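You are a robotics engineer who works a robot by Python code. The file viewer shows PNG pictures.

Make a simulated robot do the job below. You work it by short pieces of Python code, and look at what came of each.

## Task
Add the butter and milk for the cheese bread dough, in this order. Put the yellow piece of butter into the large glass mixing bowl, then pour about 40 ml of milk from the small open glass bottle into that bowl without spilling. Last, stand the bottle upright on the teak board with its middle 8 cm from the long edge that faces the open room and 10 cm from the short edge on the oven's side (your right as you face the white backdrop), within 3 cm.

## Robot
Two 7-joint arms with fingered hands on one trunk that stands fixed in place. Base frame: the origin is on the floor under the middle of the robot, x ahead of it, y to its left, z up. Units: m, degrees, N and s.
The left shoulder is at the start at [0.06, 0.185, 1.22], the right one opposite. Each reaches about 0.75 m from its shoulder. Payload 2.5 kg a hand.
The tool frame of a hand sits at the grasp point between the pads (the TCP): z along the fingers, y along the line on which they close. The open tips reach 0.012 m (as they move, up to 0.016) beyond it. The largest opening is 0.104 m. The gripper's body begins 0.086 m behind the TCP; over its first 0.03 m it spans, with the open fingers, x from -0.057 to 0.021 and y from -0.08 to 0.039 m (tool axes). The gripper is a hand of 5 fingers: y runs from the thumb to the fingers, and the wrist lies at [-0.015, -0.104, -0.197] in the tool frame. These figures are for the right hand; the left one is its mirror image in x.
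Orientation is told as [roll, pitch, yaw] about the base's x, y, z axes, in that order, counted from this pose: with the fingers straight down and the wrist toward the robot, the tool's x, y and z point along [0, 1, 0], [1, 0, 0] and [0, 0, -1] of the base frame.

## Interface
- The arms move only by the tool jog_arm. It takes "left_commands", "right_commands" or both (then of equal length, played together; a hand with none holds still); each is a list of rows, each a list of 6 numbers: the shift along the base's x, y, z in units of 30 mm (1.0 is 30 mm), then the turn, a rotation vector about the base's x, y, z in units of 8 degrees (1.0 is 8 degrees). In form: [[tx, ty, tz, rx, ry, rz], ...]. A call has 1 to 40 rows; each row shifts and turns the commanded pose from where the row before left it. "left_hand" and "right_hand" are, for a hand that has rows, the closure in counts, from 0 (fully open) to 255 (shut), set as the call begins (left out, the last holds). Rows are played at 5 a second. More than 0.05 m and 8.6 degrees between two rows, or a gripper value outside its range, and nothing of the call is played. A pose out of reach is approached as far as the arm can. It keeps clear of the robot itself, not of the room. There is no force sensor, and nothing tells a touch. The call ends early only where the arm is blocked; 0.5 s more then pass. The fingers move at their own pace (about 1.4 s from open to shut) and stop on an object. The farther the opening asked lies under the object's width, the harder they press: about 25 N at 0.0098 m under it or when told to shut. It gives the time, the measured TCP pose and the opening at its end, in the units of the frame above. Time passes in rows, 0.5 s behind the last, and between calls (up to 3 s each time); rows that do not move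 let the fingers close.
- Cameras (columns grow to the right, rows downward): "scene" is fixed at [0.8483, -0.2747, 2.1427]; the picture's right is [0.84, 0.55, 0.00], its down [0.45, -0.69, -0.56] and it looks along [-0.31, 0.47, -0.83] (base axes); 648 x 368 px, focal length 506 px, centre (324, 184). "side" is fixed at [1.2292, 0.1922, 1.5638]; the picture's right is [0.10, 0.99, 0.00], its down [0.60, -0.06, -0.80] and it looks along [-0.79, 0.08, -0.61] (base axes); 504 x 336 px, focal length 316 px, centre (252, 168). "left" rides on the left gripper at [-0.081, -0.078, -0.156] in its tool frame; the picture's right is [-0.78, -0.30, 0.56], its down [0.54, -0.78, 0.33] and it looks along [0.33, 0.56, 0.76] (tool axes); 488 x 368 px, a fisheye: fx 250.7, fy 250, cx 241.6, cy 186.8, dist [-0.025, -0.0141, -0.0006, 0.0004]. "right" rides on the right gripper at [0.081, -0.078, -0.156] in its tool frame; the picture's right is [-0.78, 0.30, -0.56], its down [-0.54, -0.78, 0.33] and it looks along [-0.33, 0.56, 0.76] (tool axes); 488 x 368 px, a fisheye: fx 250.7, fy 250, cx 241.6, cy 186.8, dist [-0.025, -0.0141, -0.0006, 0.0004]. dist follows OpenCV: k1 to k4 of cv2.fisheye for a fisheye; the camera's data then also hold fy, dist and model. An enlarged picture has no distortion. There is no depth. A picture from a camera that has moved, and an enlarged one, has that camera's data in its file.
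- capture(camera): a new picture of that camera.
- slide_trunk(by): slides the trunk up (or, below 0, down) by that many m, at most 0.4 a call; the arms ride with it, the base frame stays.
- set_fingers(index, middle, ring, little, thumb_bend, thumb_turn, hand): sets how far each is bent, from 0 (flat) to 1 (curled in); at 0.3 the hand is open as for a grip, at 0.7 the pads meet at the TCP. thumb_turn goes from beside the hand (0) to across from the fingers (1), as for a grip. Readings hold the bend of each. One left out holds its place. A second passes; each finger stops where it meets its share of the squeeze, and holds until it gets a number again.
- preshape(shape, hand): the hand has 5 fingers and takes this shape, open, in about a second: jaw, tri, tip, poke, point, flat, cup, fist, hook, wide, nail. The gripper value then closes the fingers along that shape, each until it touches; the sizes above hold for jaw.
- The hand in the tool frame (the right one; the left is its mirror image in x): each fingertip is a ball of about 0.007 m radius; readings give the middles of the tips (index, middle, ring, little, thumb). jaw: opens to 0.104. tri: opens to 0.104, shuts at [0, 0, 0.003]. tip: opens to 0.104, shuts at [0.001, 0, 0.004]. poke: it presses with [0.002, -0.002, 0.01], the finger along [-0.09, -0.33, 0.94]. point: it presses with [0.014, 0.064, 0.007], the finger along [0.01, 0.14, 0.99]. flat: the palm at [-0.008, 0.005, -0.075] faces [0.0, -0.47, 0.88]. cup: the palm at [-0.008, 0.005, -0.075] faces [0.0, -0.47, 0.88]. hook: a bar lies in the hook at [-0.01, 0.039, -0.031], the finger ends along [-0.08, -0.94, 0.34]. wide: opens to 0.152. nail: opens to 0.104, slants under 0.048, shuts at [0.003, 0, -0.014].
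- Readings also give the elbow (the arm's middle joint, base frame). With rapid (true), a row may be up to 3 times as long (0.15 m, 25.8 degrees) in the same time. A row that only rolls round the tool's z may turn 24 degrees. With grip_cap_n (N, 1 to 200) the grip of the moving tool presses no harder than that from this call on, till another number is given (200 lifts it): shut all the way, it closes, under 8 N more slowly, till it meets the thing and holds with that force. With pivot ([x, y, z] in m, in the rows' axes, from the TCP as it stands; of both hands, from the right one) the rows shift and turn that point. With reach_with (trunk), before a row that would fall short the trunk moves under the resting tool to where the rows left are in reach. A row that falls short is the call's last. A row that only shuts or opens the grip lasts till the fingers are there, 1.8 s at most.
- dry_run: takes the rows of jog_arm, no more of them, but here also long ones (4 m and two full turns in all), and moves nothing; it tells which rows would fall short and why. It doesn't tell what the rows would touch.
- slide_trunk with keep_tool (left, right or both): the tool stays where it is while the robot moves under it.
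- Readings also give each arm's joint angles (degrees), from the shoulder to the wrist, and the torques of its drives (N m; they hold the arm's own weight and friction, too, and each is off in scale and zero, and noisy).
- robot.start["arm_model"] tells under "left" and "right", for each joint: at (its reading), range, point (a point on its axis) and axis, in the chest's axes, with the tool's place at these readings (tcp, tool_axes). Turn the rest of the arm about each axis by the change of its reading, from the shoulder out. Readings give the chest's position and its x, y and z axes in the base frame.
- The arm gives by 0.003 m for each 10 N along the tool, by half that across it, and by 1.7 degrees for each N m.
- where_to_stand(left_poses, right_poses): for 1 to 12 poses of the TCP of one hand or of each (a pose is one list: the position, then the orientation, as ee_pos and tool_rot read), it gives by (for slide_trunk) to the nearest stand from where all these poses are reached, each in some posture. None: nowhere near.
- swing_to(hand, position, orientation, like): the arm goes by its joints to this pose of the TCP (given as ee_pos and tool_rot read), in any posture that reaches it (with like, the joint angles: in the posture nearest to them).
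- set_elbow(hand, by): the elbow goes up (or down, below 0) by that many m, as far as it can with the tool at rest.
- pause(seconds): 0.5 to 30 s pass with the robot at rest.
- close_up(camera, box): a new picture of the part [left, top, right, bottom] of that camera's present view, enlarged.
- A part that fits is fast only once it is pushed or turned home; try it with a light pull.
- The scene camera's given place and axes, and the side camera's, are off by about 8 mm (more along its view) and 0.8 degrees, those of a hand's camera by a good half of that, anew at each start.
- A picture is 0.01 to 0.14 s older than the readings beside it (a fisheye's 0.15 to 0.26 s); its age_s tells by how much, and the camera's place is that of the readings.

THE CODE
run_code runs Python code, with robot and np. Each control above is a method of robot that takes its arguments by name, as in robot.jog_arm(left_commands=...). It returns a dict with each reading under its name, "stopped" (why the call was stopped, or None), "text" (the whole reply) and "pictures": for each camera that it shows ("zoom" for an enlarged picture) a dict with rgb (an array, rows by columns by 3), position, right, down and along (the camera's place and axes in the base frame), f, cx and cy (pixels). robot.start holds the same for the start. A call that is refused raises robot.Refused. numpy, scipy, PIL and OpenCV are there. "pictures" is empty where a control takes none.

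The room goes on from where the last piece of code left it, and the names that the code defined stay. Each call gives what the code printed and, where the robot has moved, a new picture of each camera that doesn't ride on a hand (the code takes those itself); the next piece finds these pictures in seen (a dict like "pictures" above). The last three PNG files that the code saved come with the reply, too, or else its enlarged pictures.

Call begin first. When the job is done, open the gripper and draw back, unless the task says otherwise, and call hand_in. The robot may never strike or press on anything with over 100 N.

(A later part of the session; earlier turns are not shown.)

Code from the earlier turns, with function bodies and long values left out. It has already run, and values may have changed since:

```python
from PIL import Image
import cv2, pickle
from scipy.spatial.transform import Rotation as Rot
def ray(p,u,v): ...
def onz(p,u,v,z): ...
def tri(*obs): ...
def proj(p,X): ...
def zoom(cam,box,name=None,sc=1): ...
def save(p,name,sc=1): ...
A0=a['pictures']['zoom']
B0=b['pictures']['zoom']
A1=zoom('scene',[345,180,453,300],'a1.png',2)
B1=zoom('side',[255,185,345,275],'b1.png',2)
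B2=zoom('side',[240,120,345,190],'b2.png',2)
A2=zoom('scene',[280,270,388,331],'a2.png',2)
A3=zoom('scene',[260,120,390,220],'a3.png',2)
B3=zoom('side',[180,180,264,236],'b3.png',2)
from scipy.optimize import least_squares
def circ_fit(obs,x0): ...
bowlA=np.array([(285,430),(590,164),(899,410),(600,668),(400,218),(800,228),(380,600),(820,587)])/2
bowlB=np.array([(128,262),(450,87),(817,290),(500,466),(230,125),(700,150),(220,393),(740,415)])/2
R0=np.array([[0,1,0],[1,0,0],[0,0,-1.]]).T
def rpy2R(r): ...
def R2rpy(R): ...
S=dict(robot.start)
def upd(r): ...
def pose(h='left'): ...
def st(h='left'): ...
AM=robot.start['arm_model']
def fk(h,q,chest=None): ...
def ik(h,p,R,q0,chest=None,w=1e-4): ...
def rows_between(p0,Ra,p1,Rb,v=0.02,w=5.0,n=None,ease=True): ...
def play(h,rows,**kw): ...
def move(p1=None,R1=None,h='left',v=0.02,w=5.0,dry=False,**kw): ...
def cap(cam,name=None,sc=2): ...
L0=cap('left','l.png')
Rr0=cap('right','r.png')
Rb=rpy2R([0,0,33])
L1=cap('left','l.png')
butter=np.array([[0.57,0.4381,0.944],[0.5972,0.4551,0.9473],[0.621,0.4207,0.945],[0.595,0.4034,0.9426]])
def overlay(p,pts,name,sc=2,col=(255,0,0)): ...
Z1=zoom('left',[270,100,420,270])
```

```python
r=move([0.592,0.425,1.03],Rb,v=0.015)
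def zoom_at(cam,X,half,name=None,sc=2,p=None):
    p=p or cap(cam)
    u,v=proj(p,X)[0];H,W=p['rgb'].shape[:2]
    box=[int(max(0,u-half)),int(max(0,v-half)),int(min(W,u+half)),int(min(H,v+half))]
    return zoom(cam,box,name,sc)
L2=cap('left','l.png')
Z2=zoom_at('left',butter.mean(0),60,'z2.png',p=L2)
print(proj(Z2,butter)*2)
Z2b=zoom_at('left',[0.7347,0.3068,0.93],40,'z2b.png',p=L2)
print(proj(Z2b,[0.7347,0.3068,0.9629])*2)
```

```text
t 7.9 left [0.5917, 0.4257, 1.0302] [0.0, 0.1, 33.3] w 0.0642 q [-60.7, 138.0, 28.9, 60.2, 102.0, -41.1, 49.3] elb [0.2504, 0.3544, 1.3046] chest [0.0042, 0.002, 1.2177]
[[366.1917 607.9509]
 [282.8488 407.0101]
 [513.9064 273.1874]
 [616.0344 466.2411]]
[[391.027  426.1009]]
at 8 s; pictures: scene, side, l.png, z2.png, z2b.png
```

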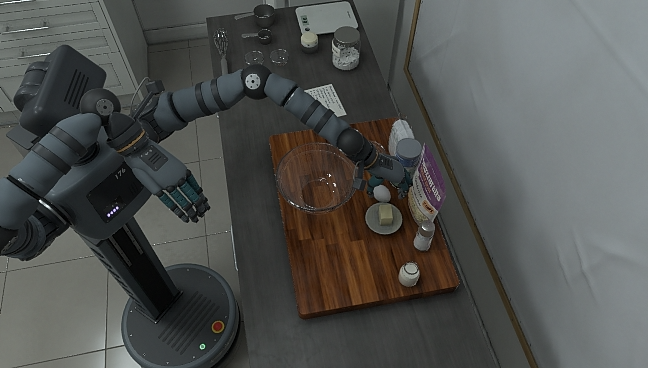

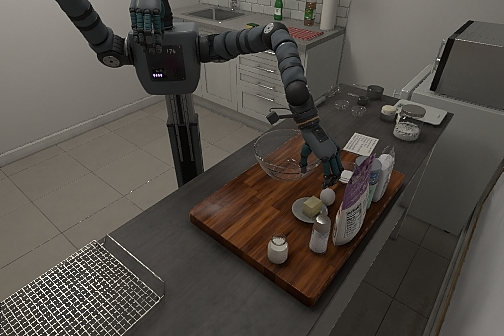

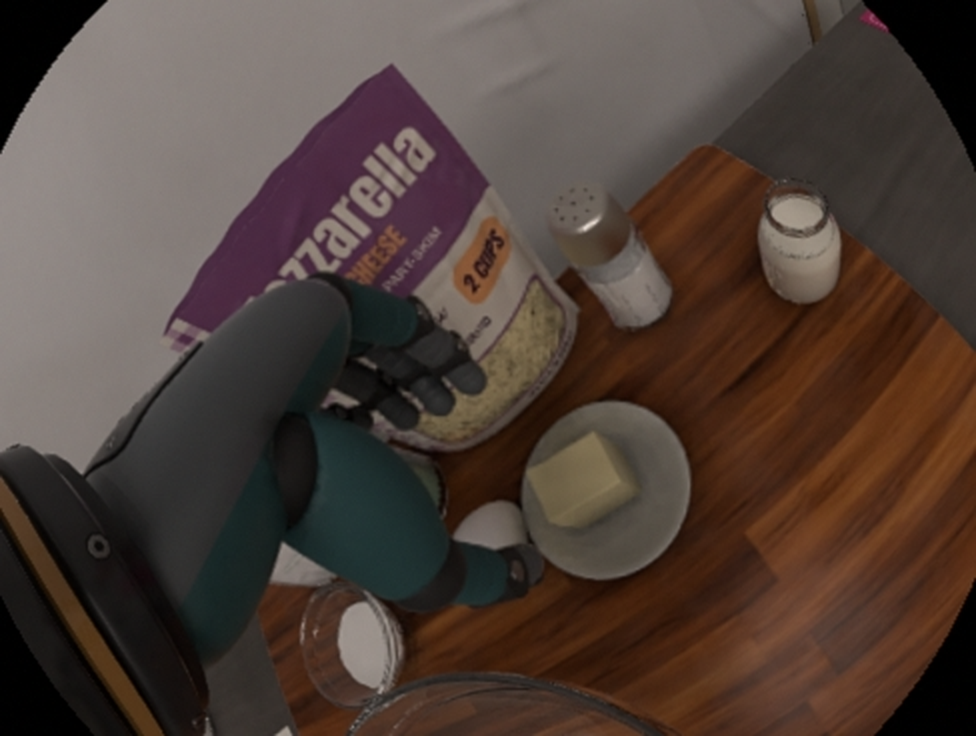

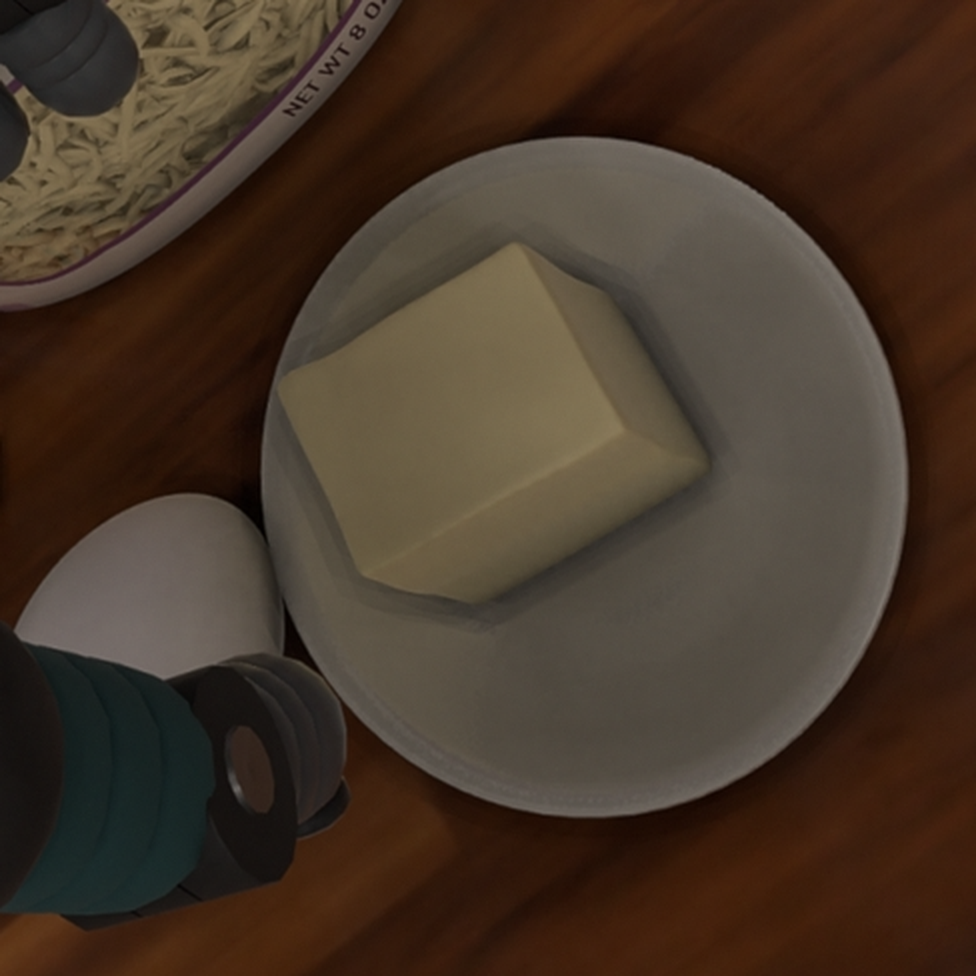

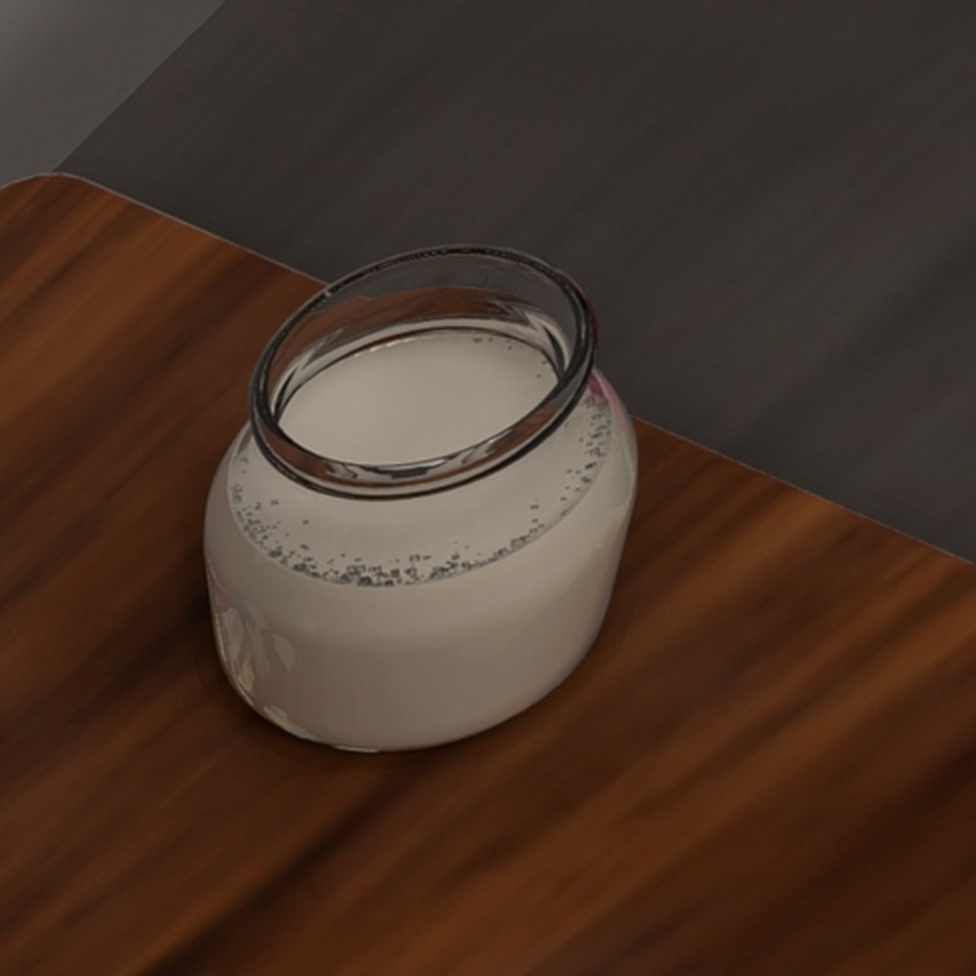

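```python
obs=[] # (camname,pic,pointname,u,v,sigma_px)
def add(cam,p,d,sc=2,sig=1.0):
    for k,(u,v) in d.items(): obs.append((cam,p,k,u/sc,v/sc,sig))
add('scene',A1,dict(b0=(530,152),b1=(601,150),b2=(610,232),b3=(540,235),m=(724,539),salt=(828,275),w1=(428,367),w2=(353,378),b4=(603,276),b5=(533,279)))
add('side',B1,dict(b0=(604,79),b1=(668,117),b2=(594,172),b3=(531,132),m=(346,404),salt=(677,252),w1=(355,198),w2=(290,156),b4=(582,250),b5=(521,207)))
add('scene',A2,dict(e1=(877,427),e2=(678,468),e3=(366,522)),sig=3)
add('side',B3,dict(e1=(492,660),e2=(356,577),e3=(166,440)),sig=3)
add('left',Z1,dict(b0=(174,729),b1=(131,653),b2=(235,588),b3=(283,664),m=(621,212),salt=(210,243),w1=(516,768),w2=(599,856)))
add('left',Z2,dict(b0=(360,575),b1=(279,381),b2=(519,241),b3=(627,430),b5=(711,466),b4=(605,290)),sig=2)
add('left',Z2b,dict(m=(424,368)),sig=3)
add('left',L2,dict(salt=(575,205),w1=(748,536),w2=(803,602)),sig=0.7)
add('left',L0,dict(w1=(666,319),w2=(697,322)),sig=1.5)
CAL={c:np.zeros(6) for c in('scene','side','left','right')}
def corr(cam,p,x=None):
    # correction is expressed in the camera's own mount axes
    x=CAL[cam] if x is None else x
    if cam in('scene','side'): M=np.eye(3)
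    else: M=p['_Rt']
    dR=Rot.from_rotvec(M@x[3:]).as_matrix()
    q=dict(p); q['position']=p['position']+M@x[:3]
    for k in('right','down','along'): q[k]=dR@p[k]
    return q
for p in(Z1,L1): p['_Rt']=rpy2R([0.1,0,32.8])
for p in(Z2,Z2b,L2): p['_Rt']=rpy2R([0,0.1,33.3])
L0['_Rt']=rpy2R([-0.1,0.1,-0.1]);Rr0['_Rt']=L0['_Rt']
def bundle():
    names=sorted({o[2] for o in obs}); cams=list(CAL)
    X0=np.array([tri(*[(o[1],o[3],o[4]) for o in obs if o[2]==n])[0] for n in names])
    def res(x):
        r=[];X=x[24:].reshape(-1,3)
        for cam,p,k,u,v,s in obs:
            i=cams.index(cam); q=corr(cam,p,x[6*i:6*i+6]);P=X[names.index(k)]
            se=np.hypot(s,0.0006*p['f']/np.linalg.norm(P-p['position']) if cam in('left','right') else 0)
            r+=list((proj(q,P)[0]-[u,v])/se)
        for i,c in enumerate(cams):
            k=1 if i<2 else 0.55
            r+=list(x[6*i:6*i+3]/(0.006*k))+list(x[6*i+3:6*i+6]/np.radians(0.5*k))
        return np.array(r)
    s=least_squares(res,np.r_[np.zeros(24),X0.ravel()],x_scale=0.005)
    for i,c in enumerate(cams): CAL[c]=s.x[6*i:6*i+6]; print(c,CAL[c][:3],np.degrees(CAL[c][3:]))
    print('rms',np.sqrt(np.mean(s.fun**2)))
    return dict(zip(names,s.x[24:].reshape(-1,3)))
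P=bundle()
for k,v in P.items(): print(k,v)
```

```text
scene [-0.0023 -0.0049  0.0225] [0.8168 0.9153 0.8137]
side [-0.0012  0.0193  0.0142] [0.8546 0.4636 0.4801]
left [ 0.048  -0.0224  0.0051] [-0.5099  1.0104 -0.6765]
right [0. 0. 0.] [-0.  0. -0.]
rms 3.896684150937385
b0 [0.5273 0.4745 0.9362]
b1 [0.5541 0.4934 0.9378]
b2 [0.5799 0.4571 0.9353]
b3 [0.5537 0.4382 0.9337]
b4 [0.5812 0.4577 0.8941]
b5 [0.554  0.4385 0.8925]
e1 [0.6153 0.1898 0.8837]
e2 [0.5836 0.1577 0.8814]
e3 [0.5334 0.1092 0.8815]
m [0.7002 0.3391 0.9512]
salt [0.6833 0.4526 0.9983]
w1 [0.5322 0.3748 0.879 ]
w2 [0.5053 0.3482 0.8815]
at 8 s; pictures: none, as the robot has not moved
```

```python
for c in CAL: CAL[c]=np.zeros(6)
for n in sorted({o[2] for o in obs}):
    X=tri(*[(o[1],o[3],o[4]) for o in obs if o[2]==n and o[0]!='left'])[0]
    for o in obs:
        if o[2]==n and o[0]=='left':
            print(n,X,(o[3]*2,o[4]*2),proj(o[1],X)[0]*2)
```

```text
b0 [0.57   0.4381 0.944 ] (174.0, 729.0) [168.0662 740.9232]
b0 [0.57   0.4381 0.944 ] (360.0, 575.0) [366.0746 607.6408]
b1 [0.5972 0.4551 0.9473] (131.0, 653.0) [127.5307 658.5735]
b1 [0.5972 0.4551 0.9473] (279.0, 381.0) [282.676  406.8558]
b2 [0.621  0.4207 0.945 ] (235.0, 588.0) [229.5364 598.463 ]
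b2 [0.621  0.4207 0.945 ] (519.0, 241.0) [514.0318 273.3556]
b3 [0.595  0.4034 0.9426] (283.0, 664.0) [275.9713 676.7428]
b3 [0.595  0.4034 0.9426] (627.0, 430.0) [616.2234 465.9999]
b4 [0.6222 0.4208 0.9053] (605.0, 290.0) [605.3783 319.6195]
b5 [0.5955 0.4034 0.9031] (711.0, 466.0) [701.3977 497.5762]
m [0.7345 0.3071 0.9625] (621.0, 212.0) [607.8291 231.8994]
m [0.7345 0.3071 0.9625] (424.0, 368.0) [388.4229 429.5447]
salt [0.7198 0.4157 1.0069] (210.0, 243.0) [207.1615 258.2203]
salt [0.7198 0.4157 1.0069] (575.0, 205.0) [574.5246 216.695 ]
w1 [0.5767 0.3417 0.8955] (516.0, 768.0) [503.8243 773.7853]
w1 [0.5767 0.3417 0.8955] (748.0, 536.0) [739.7759 538.6362]
w1 [0.5767 0.3417 0.8955] (666.0, 319.0) [577.4233 287.876 ]
w2 [0.5508 0.3191 0.8952] (599.0, 856.0) [584.588  867.0702]
w2 [0.5508 0.3191 0.8952] (803.0, 602.0) [770.5706 586.0545]
w2 [0.5508 0.3191 0.8952] (697.0, 322.0) [600.0817 291.8181]
at 8 s; pictures: none, as the robot has not moved
```

```python
obs[:]=[o for o in obs if not(o[1] is L0 or (o[1] is L2 and o[2]=='w2'))]
P=bundle()
for k,v in P.items(): print(k,v)
bc=np.mean([P['b%d'%i] for i in range(4)],0);print(bc, np.degrees(np.arctan2(*(P['b1']-P['b0']+P['b2']-P['b3'])[1::-1])),np.degrees(np.arctan2(*(P['b0']-P['b3']+P['b1']-P['b2'])[1::-1])))
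ZS=zoom('side',[280,140,370,230],'zs.png',2)
p,R=pose()
tips=p+np.array(S['left_fingertips'])@R.T
overlay(corr('side',ZS),tips,'zs.png')
ZA=zoom('scene',[350,160,430,240]);overlay(corr('scene',ZA),tips,'za.png')
```

```text
scene [-0.0009  0.0021 -0.0023] [ 0.0784 -0.0644 -0.059 ]
side [ 0.0031 -0.0019  0.0049] [0.0353 0.2013 0.1358]
left [ 0.0006 -0.0005  0.0007] [-0.4541 -0.0707  0.0229]
right [-0. -0. -0.] [0. 0. 0.]
rms 0.4122538879046631
b0 [0.5749 0.4337 0.956 ]
b1 [0.6003 0.4513 0.9574]
b2 [0.6243 0.4169 0.9555]
b3 [0.5994 0.3993 0.9541]
b4 [0.626  0.4173 0.9168]
b5 [0.6002 0.3993 0.9156]
e1 [0.6546 0.1632 0.9081]
e2 [0.624  0.1329 0.9057]
e3 [0.5754 0.0872 0.9057]
m [0.737  0.3045 0.9723]
salt [0.7218 0.4128 1.0154]
w1 [0.58   0.3383 0.9063]
w2 [0.5558 0.3159 0.9077]
[0.5997 0.4253 0.9558] 35.05562176772242 125.18771403361319
at 8 s; pictures: zs.png, za.png
```

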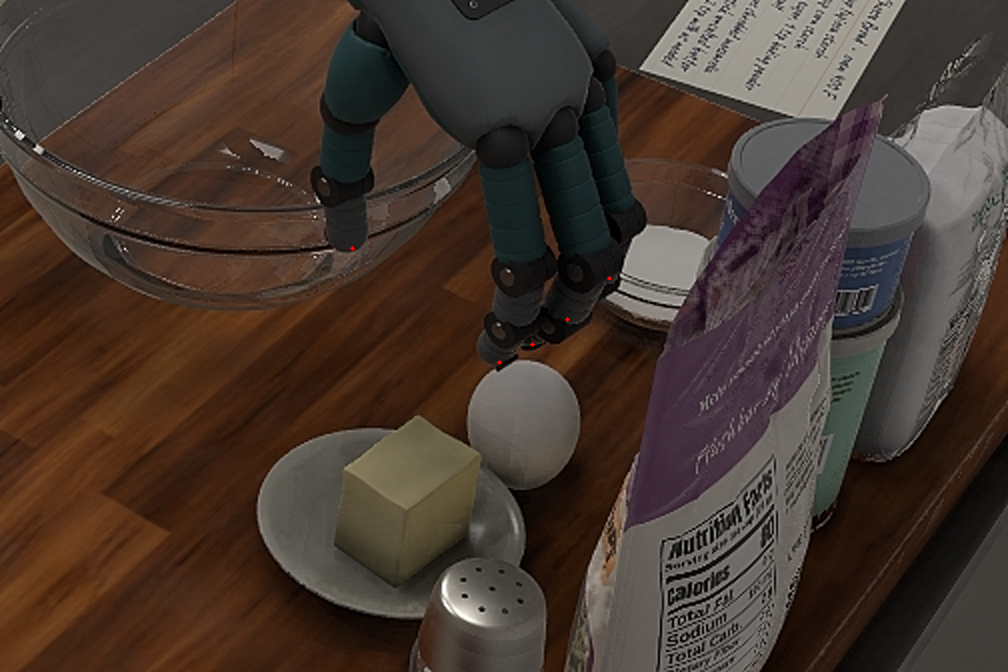

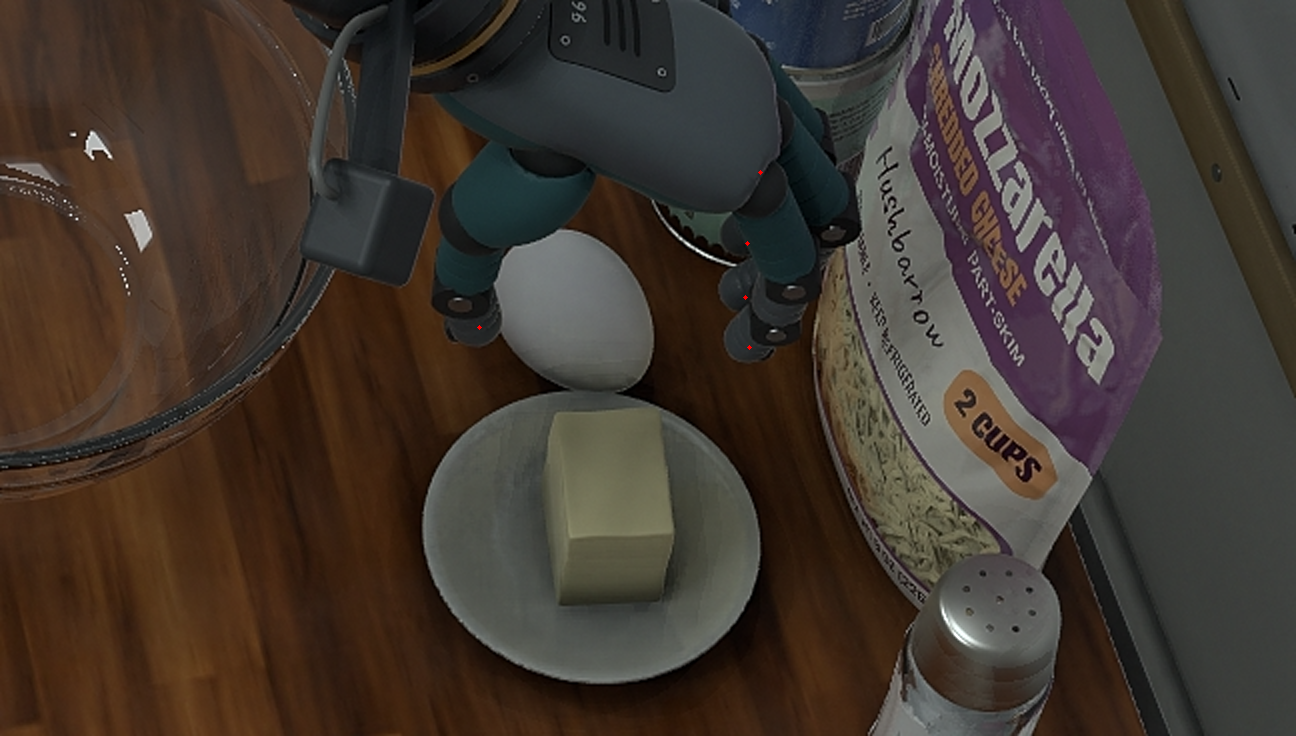

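```python
known=[]
def addk(cam,p,X,uv,sc=2,sig=0.0015): known.append((cam,p,np.array(X),np.array(uv)/sc,sig))
addk('side',ZS,tips[4],(346,234));addk('side',ZS,tips[0],(495,347))
addk('scene',ZA,tips[4],(479,325));addk('scene',ZA,tips[0],(745,341));addk('scene',ZA,tips[1],(740,290))
print(proj(corr('left',Z2),tips)*2, proj(corr('left',L2),tips)*2)
def bundle():
    names=sorted({o[2] for o in obs}); cams=list(CAL)
    X0=np.array([tri(*[(o[1],o[3],o[4]) for o in obs if o[2]==n])[0] for n in names])
    def res(x):
        r=[];X=x[24:].reshape(-1,3)
        for cam,p,k,u,v,s in obs:
            i=cams.index(cam); q=corr(cam,p,x[6*i:6*i+6]);P=X[names.index(k)]
            se=np.hypot(s,0.0006*p['f']/np.linalg.norm(P-p['position']) if cam in('left','right') else 0)
            r+=list((proj(q,P)[0]-[u,v])/se)
        for cam,p,P,uv,s in known:
            i=cams.index(cam); q=corr(cam,p,x[6*i:6*i+6])
            r+=list((proj(q,P)[0]-uv)/(s*p['f']/np.linalg.norm(P-p['position'])))
        for i,c in enumerate(cams):
            k=1 if i<2 else 0.55
            r+=list(x[6*i:6*i+3]/(0.006*k))+list(x[6*i+3:6*i+6]/np.radians(0.5*k))
        return np.array(r)
    s=least_squares(res,np.r_[np.zeros(24),X0.ravel()],x_scale=0.005)
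    for i,c in enumerate(cams): CAL[c]=s.x[6*i:6*i+6]; print(c,CAL[c][:3],np.degrees(CAL[c][3:]))
    print('rms',np.sqrt(np.mean(s.fun**2)))
    return dict(zip(names,s.x[24:].reshape(-1,3)))
P=bundle()
for k,v in P.items(): print(k,v)
bc=np.mean([P['b%d'%i] for i in range(4)],0);print(bc)
print('bowl',circ_fit([(corr('scene',A3),bowlA),(corr('side',B2),bowlB)],[.42,.4,1.0,.11]))
```

```text
[[ 106.9818   71.7262]
 [   0.3908  142.4357]
 [-117.9632  189.9946]
 [-285.3255  204.2301]
 [ 279.5294  724.2632]] [[478.9381 384.0187]
 [448.3822 404.2101]
 [414.8804 417.5282]
 [368.6708 420.9613]
 [526.1333 560.5823]]
scene [-0.0008  0.0016 -0.001 ] [ 0.0176 -0.1119 -0.1271]
side [ 0.0049 -0.0015  0.0037] [-0.0266  0.0602  0.0135]
left [0.0012 0.0005 0.0044] [-0.4423 -0.0184  0.0269]
right [ 0. -0.  0.] [ 0. -0. -0.]
rms 0.43519223408543795
b0 [0.5754 0.4361 0.9499]
b1 [0.601  0.4539 0.9513]
b2 [0.6252 0.4191 0.9496]
b3 [0.6001 0.4014 0.9482]
b4 [0.6268 0.4195 0.9106]
b5 [0.6009 0.4015 0.9092]
e1 [0.6553 0.164  0.9023]
e2 [0.6245 0.1336 0.8999]
e3 [0.5756 0.0877 0.8998]
m [0.7383 0.3058 0.967 ]
salt [0.7231 0.4147 1.0103]
w1 [0.5806 0.34   0.9001]
w2 [0.5562 0.3175 0.9015]
[0.6004 0.4276 0.9498]
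bowl (array([0.3946, 0.3959, 1.0015, 0.1156]), np.float64(0.0022439401960318434))
at 8 s; pictures: none, as the robot has not moved
```

```python
Rb=rpy2R([0,0,35])
g=np.array([0.6004,0.4276,0.932])+0.001*Rb[:,0]
r=move([g[0],g[1],0.985],Rb,v=0.012,left_hand=110)
r=move(g,Rb,dry=True)
r=move(g,Rb,v=0.008)
L3=cap('left','l.png')
ZS=zoom('side',[280,160,360,240],'zs.png',2);ZA=zoom('scene',[350,170,430,240],'za.png',2)
```

```text
t 9.7 left [0.6005, 0.4275, 0.985] [0.0, -0.2, 35.2] w 0.0602 q [-66.1, 146.1, 15.0, 56.2, 115.6, -29.7, 50.7] elb [0.2753, 0.3302, 1.2961] chest [0.0044, 0.0024, 1.2216]
left hand would fall short: row 2, 3, 4, 5 (row 2: joint 1, 2 at its end (1 is at the shoulder); short by 0.01 m and 0.0 degrees; another posture of the arm reaches the last pose; with reach_with the robot looks for a place from which the rows are in reach)
left fingertips at the last pose, as now bent (base frame): [[0.633, 0.444, 0.929], [0.623, 0.458, 0.929], [0.615, 0.472, 0.933], [0.606, 0.483, 0.944], [0.569, 0.407, 0.93]]
t 10.2 left [0.5996, 0.4284, 0.9853] [0.1, -0.2, 35.2] w 0.0602 q [-66.2, 145.9, 15.2, 55.9, 115.7, -29.9, 50.3] elb [0.2768, 0.3301, 1.2943] chest [0.0045, 0.0023, 1.2216]
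at 10 s; pictures: scene, side, l.png, zs.png, za.png
```

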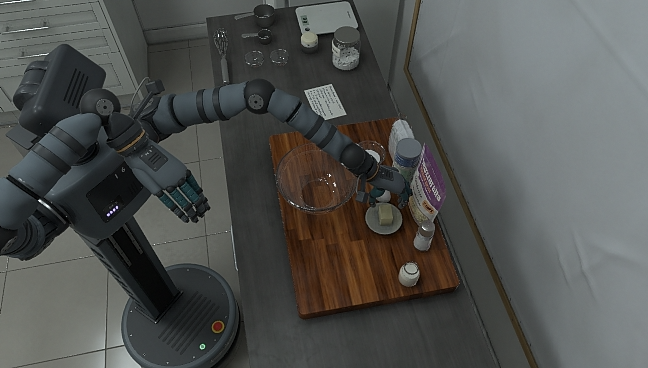

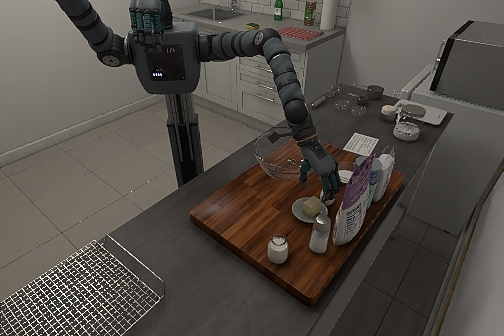

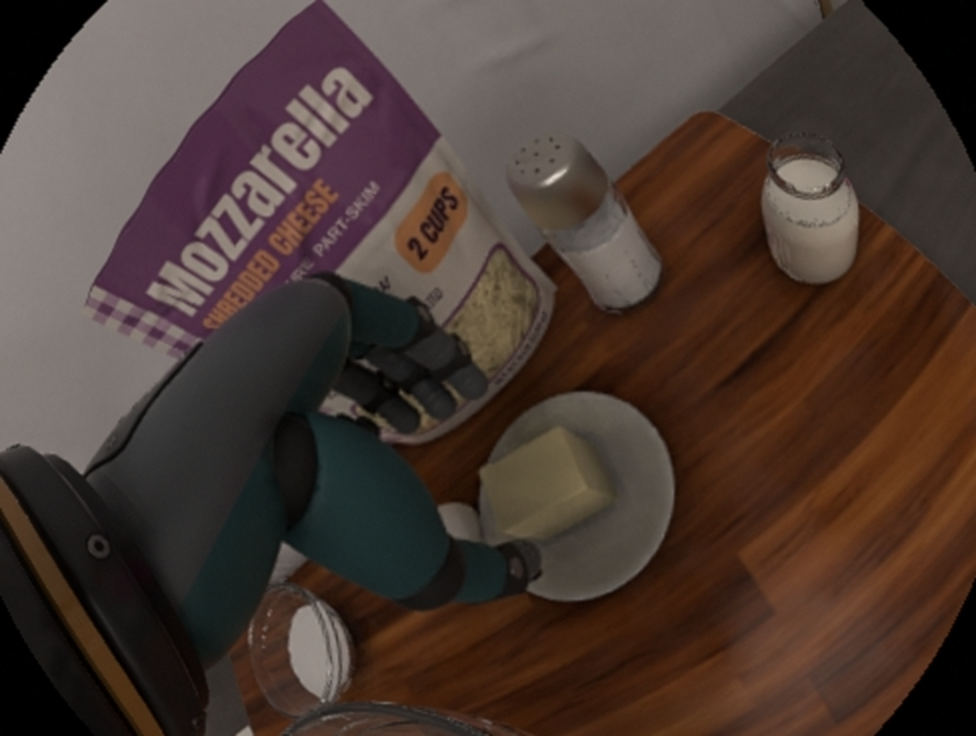

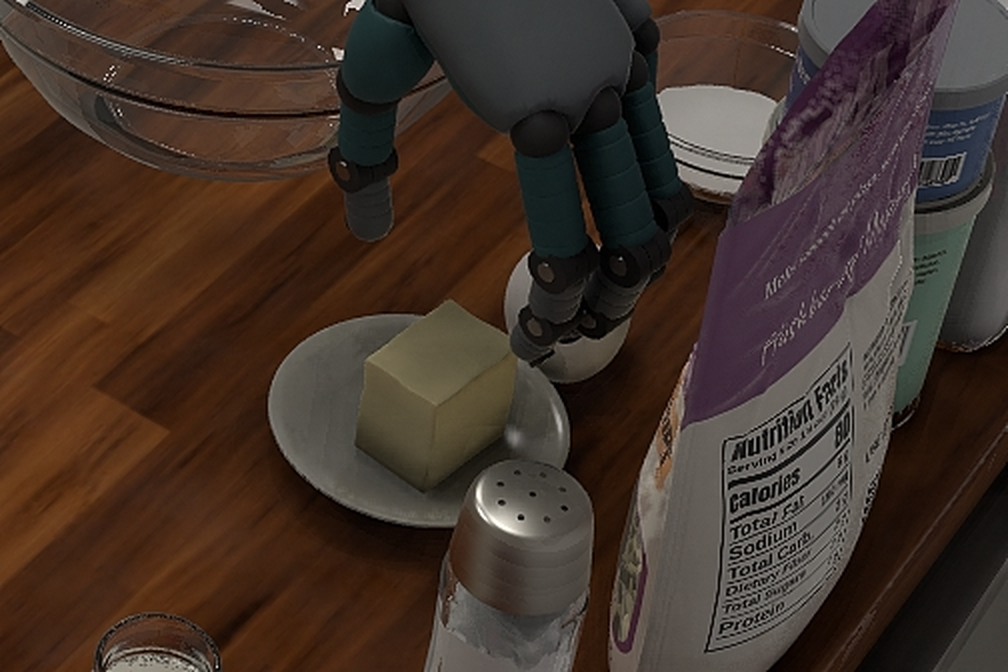

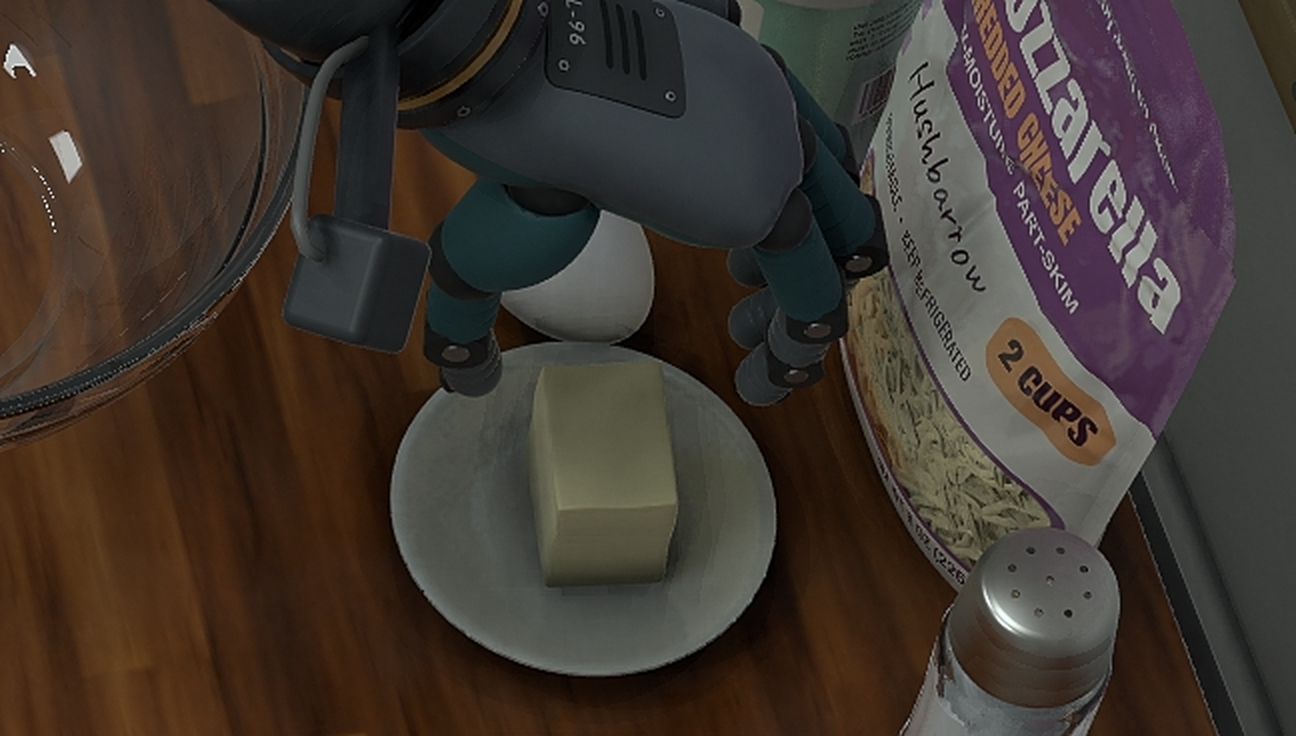

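```python
r=upd(robot.slide_trunk(by=-0.09,keep_tool='left'));st();st('right')
r=move(g,Rb,dry=True)
def dry(path,h='left'):
    p,R=pose(h);rows=[]
    for p1,R1 in path:
        rows+=rows_between(p,R,np.array(p1),R1,n=1,ease=False);p,R=np.array(p1),R1
    r=robot.dry_run(**{h+'_commands':[[float(x) for x in row] for row in rows]});print(r['text']);return r
bowl=np.array([0.3946,0.3959])
r=dry([(g,Rb),([g[0],g[1],1.07],Rb),([*bowl,1.07],Rb),([*bowl,0.928],Rb)])
print({k:v for k,v in r.items() if k!='text'})
```

```text
t 12.3 left [0.6, 0.4288, 0.9857] [0.1, -0.2, 35.2] w 0.0602 q [-55.2, 145.7, 16.4, 54.9, 120.6, -41.1, 41.4] elb [0.2585, 0.3317, 1.2477] chest [0.0052, 0.002, 1.1319]
t 12.3 right [0.3237, 0.0269, 1.2258] [-0.1, 0.1, -0.1] w 0.1035 q [148.6, 15.2, -85.6, 95.3, -68.3, 97.7, -97.6] elb [0.1974, -0.2353, 1.3585] chest [0.0052, 0.002, 1.1319]
every row is in reach
left fingertips at the last pose, as now bent (base frame): [[0.633, 0.443, 0.928], [0.623, 0.457, 0.928], [0.615, 0.471, 0.932], [0.605, 0.483, 0.943], [0.568, 0.406, 0.928]]
every row is in reach
left fingertips at the last pose, as now bent (base frame): [[0.427, 0.411, 0.924], [0.417, 0.425, 0.924], [0.409, 0.438, 0.928], [0.4, 0.45, 0.939], [0.363, 0.374, 0.924]]
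{'stopped': None, 'every row is in reach': '', 'left fingertips at the last pose, as now bent (base frame)': [[0.427, 0.411, 0.924], [0.417, 0.425, 0.924], [0.409, 0.438, 0.928], [0.4, 0.45, 0.939], [0.363, 0.374, 0.924]], 'pictures': {}}
at 12 s; pictures: scene, side
```

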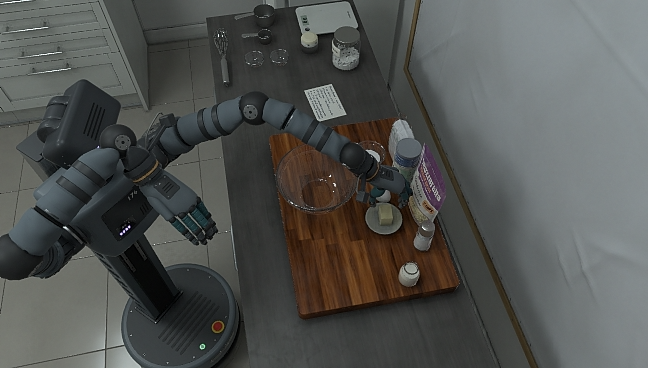

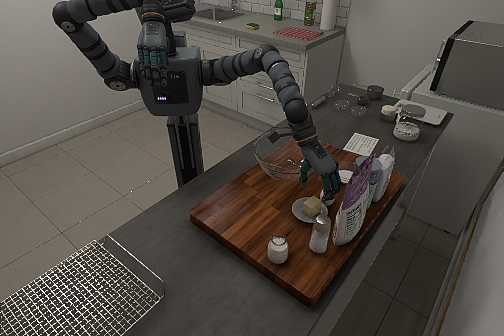

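```python
r=move(g,Rb,v=0.008)
L3=cap('left','l.png')
ZS=zoom('side',[280,160,360,240],'zs.png',2);ZA=zoom('scene',[350,170,430,240],'za.png',2)
```

```text
t 14.6 left [0.6006, 0.4278, 0.9329] [-0.1, -0.1, 34.7] w 0.0602 q [-62.2, 143.0, 21.3, 56.1, 111.7, -36.7, 47.6] elb [0.2608, 0.3429, 1.2184] chest [0.0052, 0.002, 1.1318]
at 15 s; pictures: scene, side, l.png, zs.png, za.png
```

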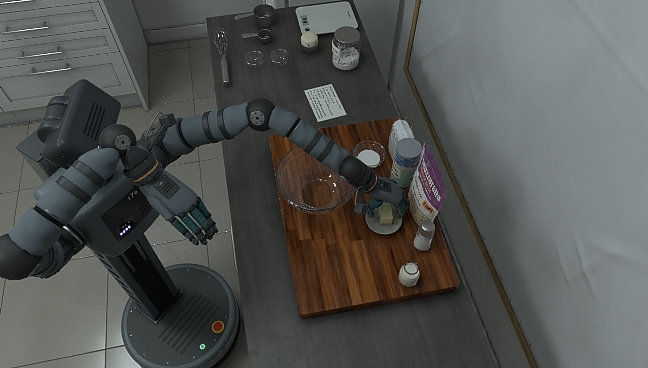

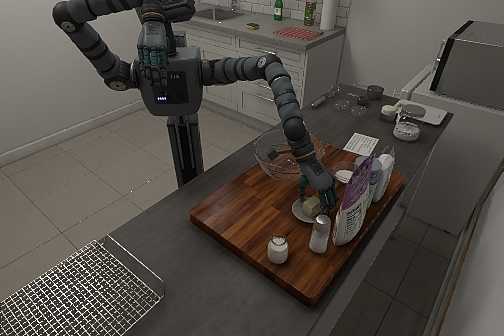

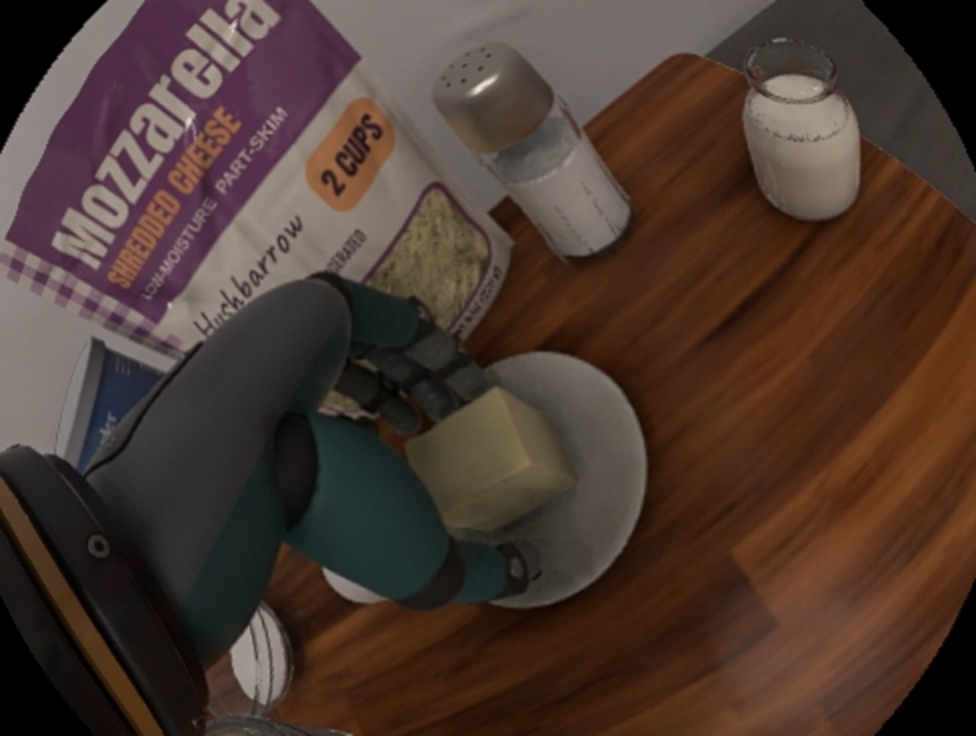

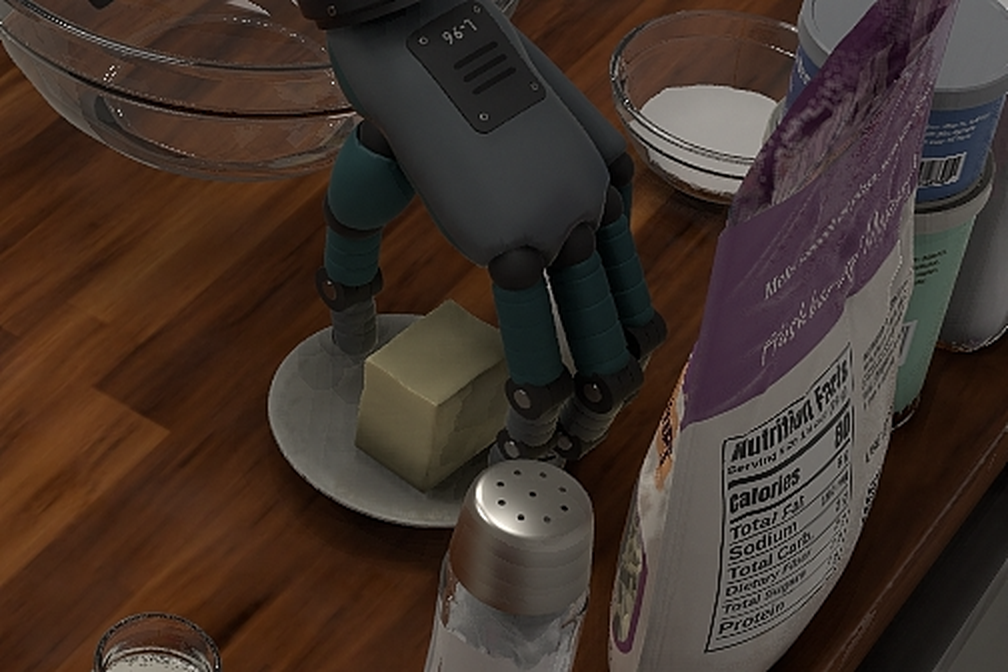

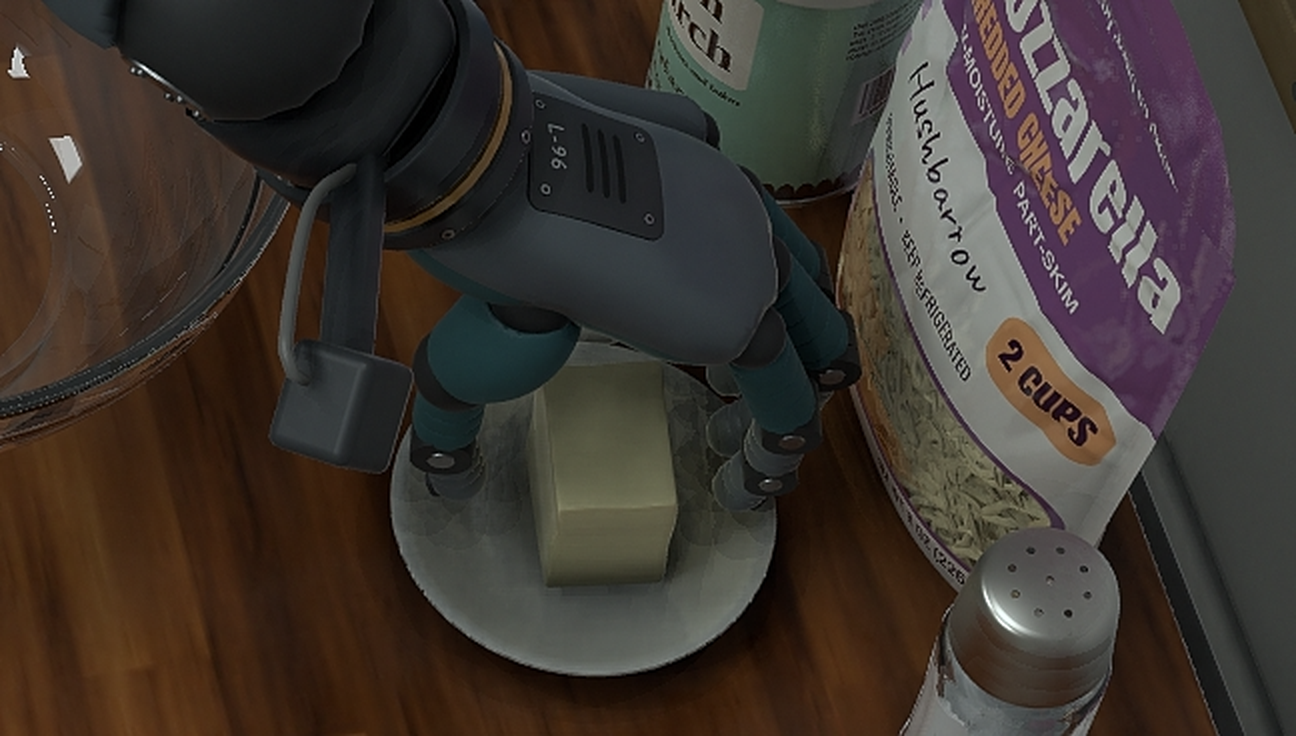

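```python
_cap,_zoom=cap,zoom
def cap(cam,name=None,sc=2):
    p=robot.capture(camera=cam)['pictures'][cam]
    if cam in('left','right'): p['_Rt']=pose(cam)[1];p['_p']=pose(cam)[0]
    p['_cam']=cam
    if name: save(p,name,sc)
    return p
def zoom(cam,box,name=None,sc=1):
    p=robot.close_up(camera=cam,box=box)['pictures']['zoom']
    if cam in('left','right'): p['_Rt']=pose(cam)[1];p['_p']=pose(cam)[0]
    p['_cam']=cam
    if name: save(p,name,sc)
    return p
def C(p): return corr(p['_cam'],p)
Z3=zoom_at('left',[0.7383,0.3058,0.935],55,'z3.png')
r=play('left',[[0,0,0,0,0,0]]*8,left_hand=255,grip_cap_n=5);st();print(S['left_fingertips'],S['left_bend'])
r=upd(robot.pause(seconds=0.5));st();print(S['left_fingertips'])
L4=cap('left','l.png');ZA=zoom('scene',[350,170,430,240],'za.png',2)
```

```text
t 17.3 left [0.5997, 0.4282, 0.9321] [0.0, -0.1, 34.7] w 0.025 q [-62.1, 143.0, 21.1, 56.3, 111.5, -36.6, 47.8] elb [0.2608, 0.3429, 1.2184] chest [0.005, 0.0019, 1.1318]
[[-0.0063, 0.0132, 0.0042], [0.0105, 0.0138, 0.0035], [0.0267, 0.0089, 0.0008], [0.0434, 0.0431, -0.0136], [-0.0005, -0.029, 0.0029]] [0.65, 0.65, 0.69, 0.44, 0.55, 1.0]
t 17.8 left [0.5998, 0.4281, 0.9322] [-0.1, -0.1, 34.7] w 0.0249 q [-62.1, 143.0, 21.1, 56.4, 111.5, -36.6, 47.8] elb [0.2608, 0.3429, 1.2184] chest [0.005, 0.0019, 1.1318]
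[[-0.0063, 0.0132, 0.0042], [0.0105, 0.0138, 0.0035], [0.0267, 0.0089, 0.0008], [0.0434, 0.0431, -0.0136], [-0.0005, -0.029, 0.0029]]
at 18 s; pictures: scene, side, z3.png, l.png, za.png
```

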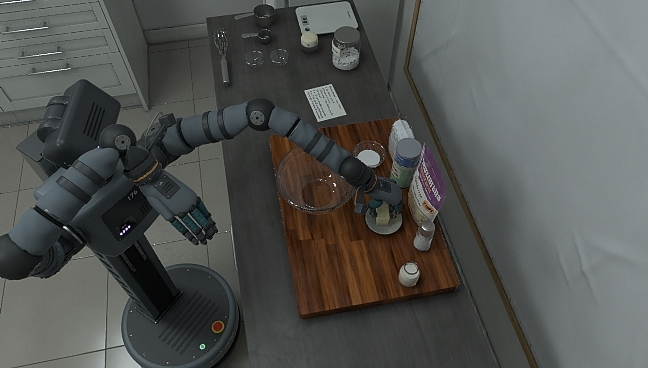

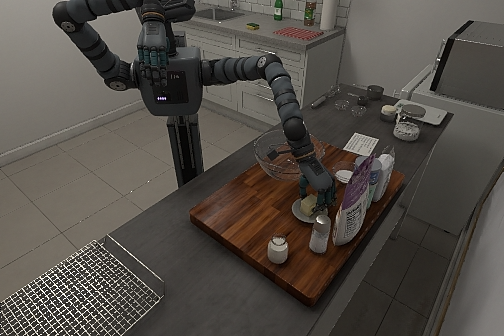

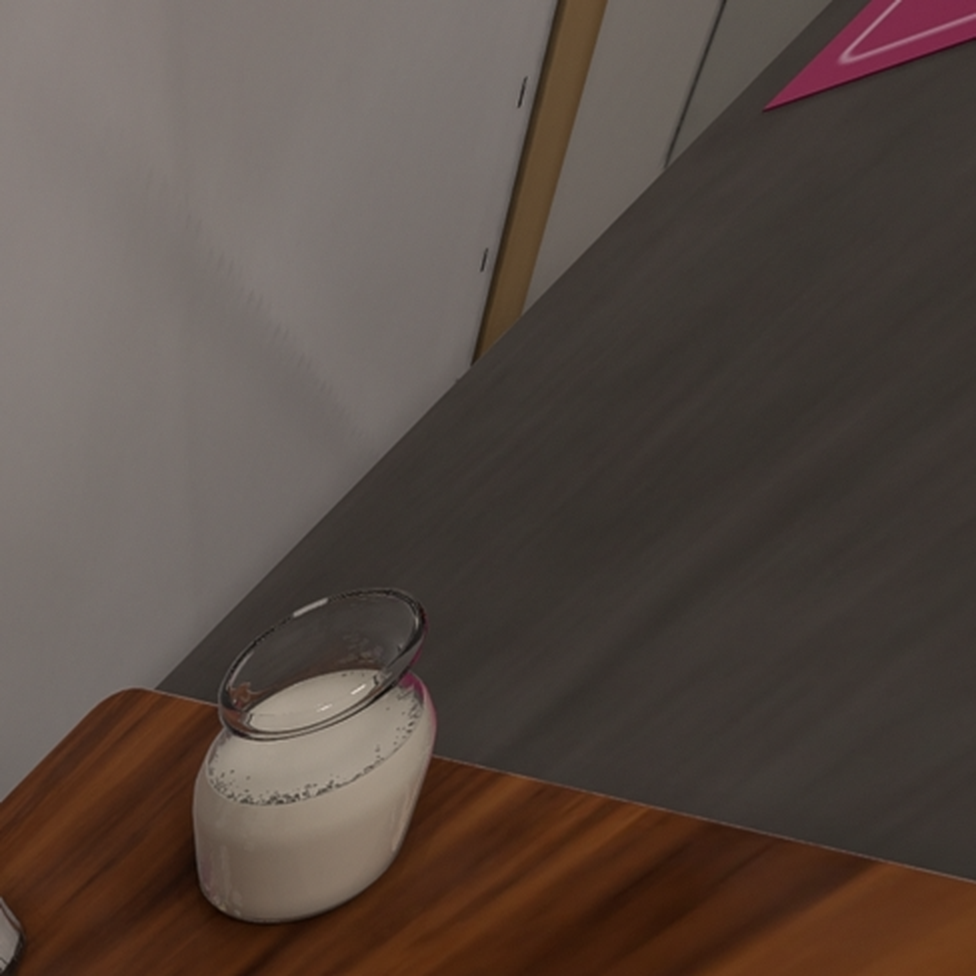

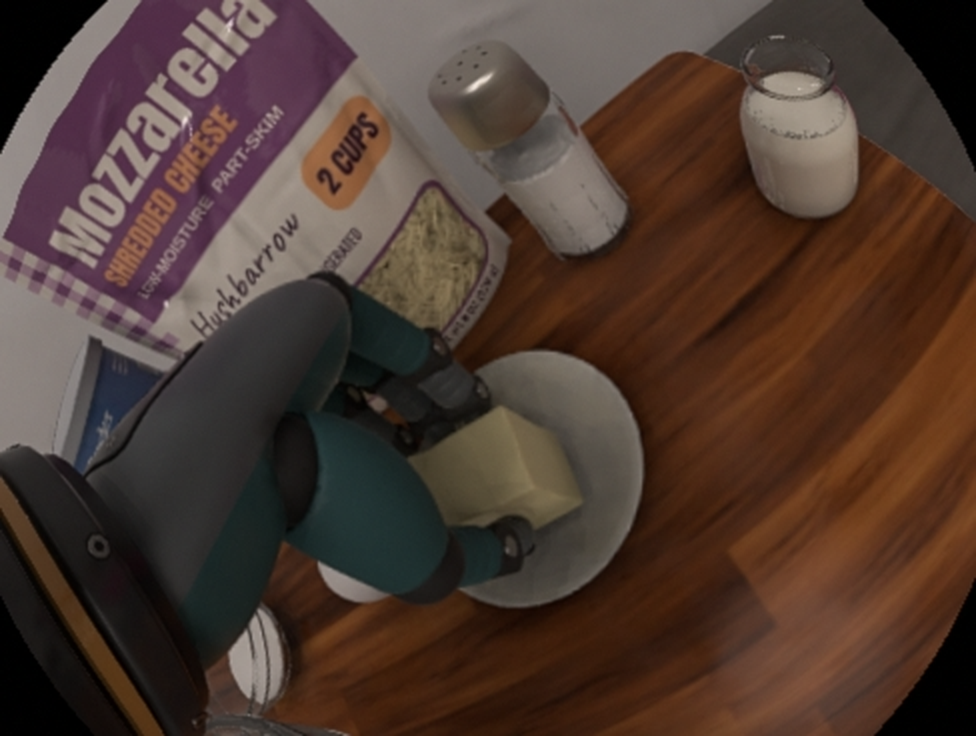

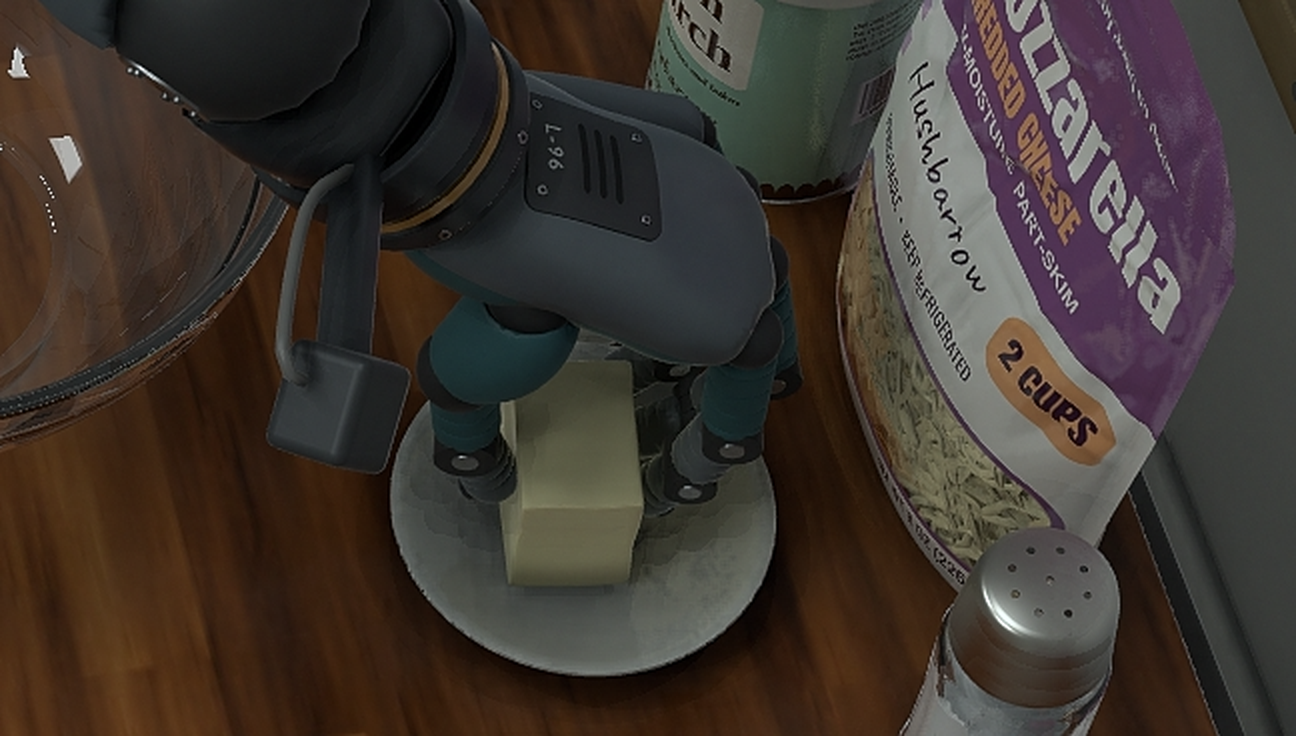

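```python
p,R=pose()
r=move(p+[0,0,0.03],v=0.006)
print(S['left_fingertips'])
L4=cap('left','l.png');ZS=zoom('side',[280,150,360,230],'zs.png',2)
```

```text
t 19.9 left [0.5997, 0.4272, 0.9615] [-0.1, -0.1, 34.7] w 0.0248 q [-58.7, 142.6, 22.4, 55.9, 112.4, -40.6, 45.1] elb [0.259, 0.3428, 1.2325] chest [0.0052, 0.002, 1.1318]
[[-0.0063, 0.0132, 0.0042], [0.0105, 0.0138, 0.0035], [0.0267, 0.0089, 0.0008], [0.0434, 0.0431, -0.0136], [-0.001, -0.0276, 0.003]]
at 20 s; pictures: scene, side, l.png, zs.png
```

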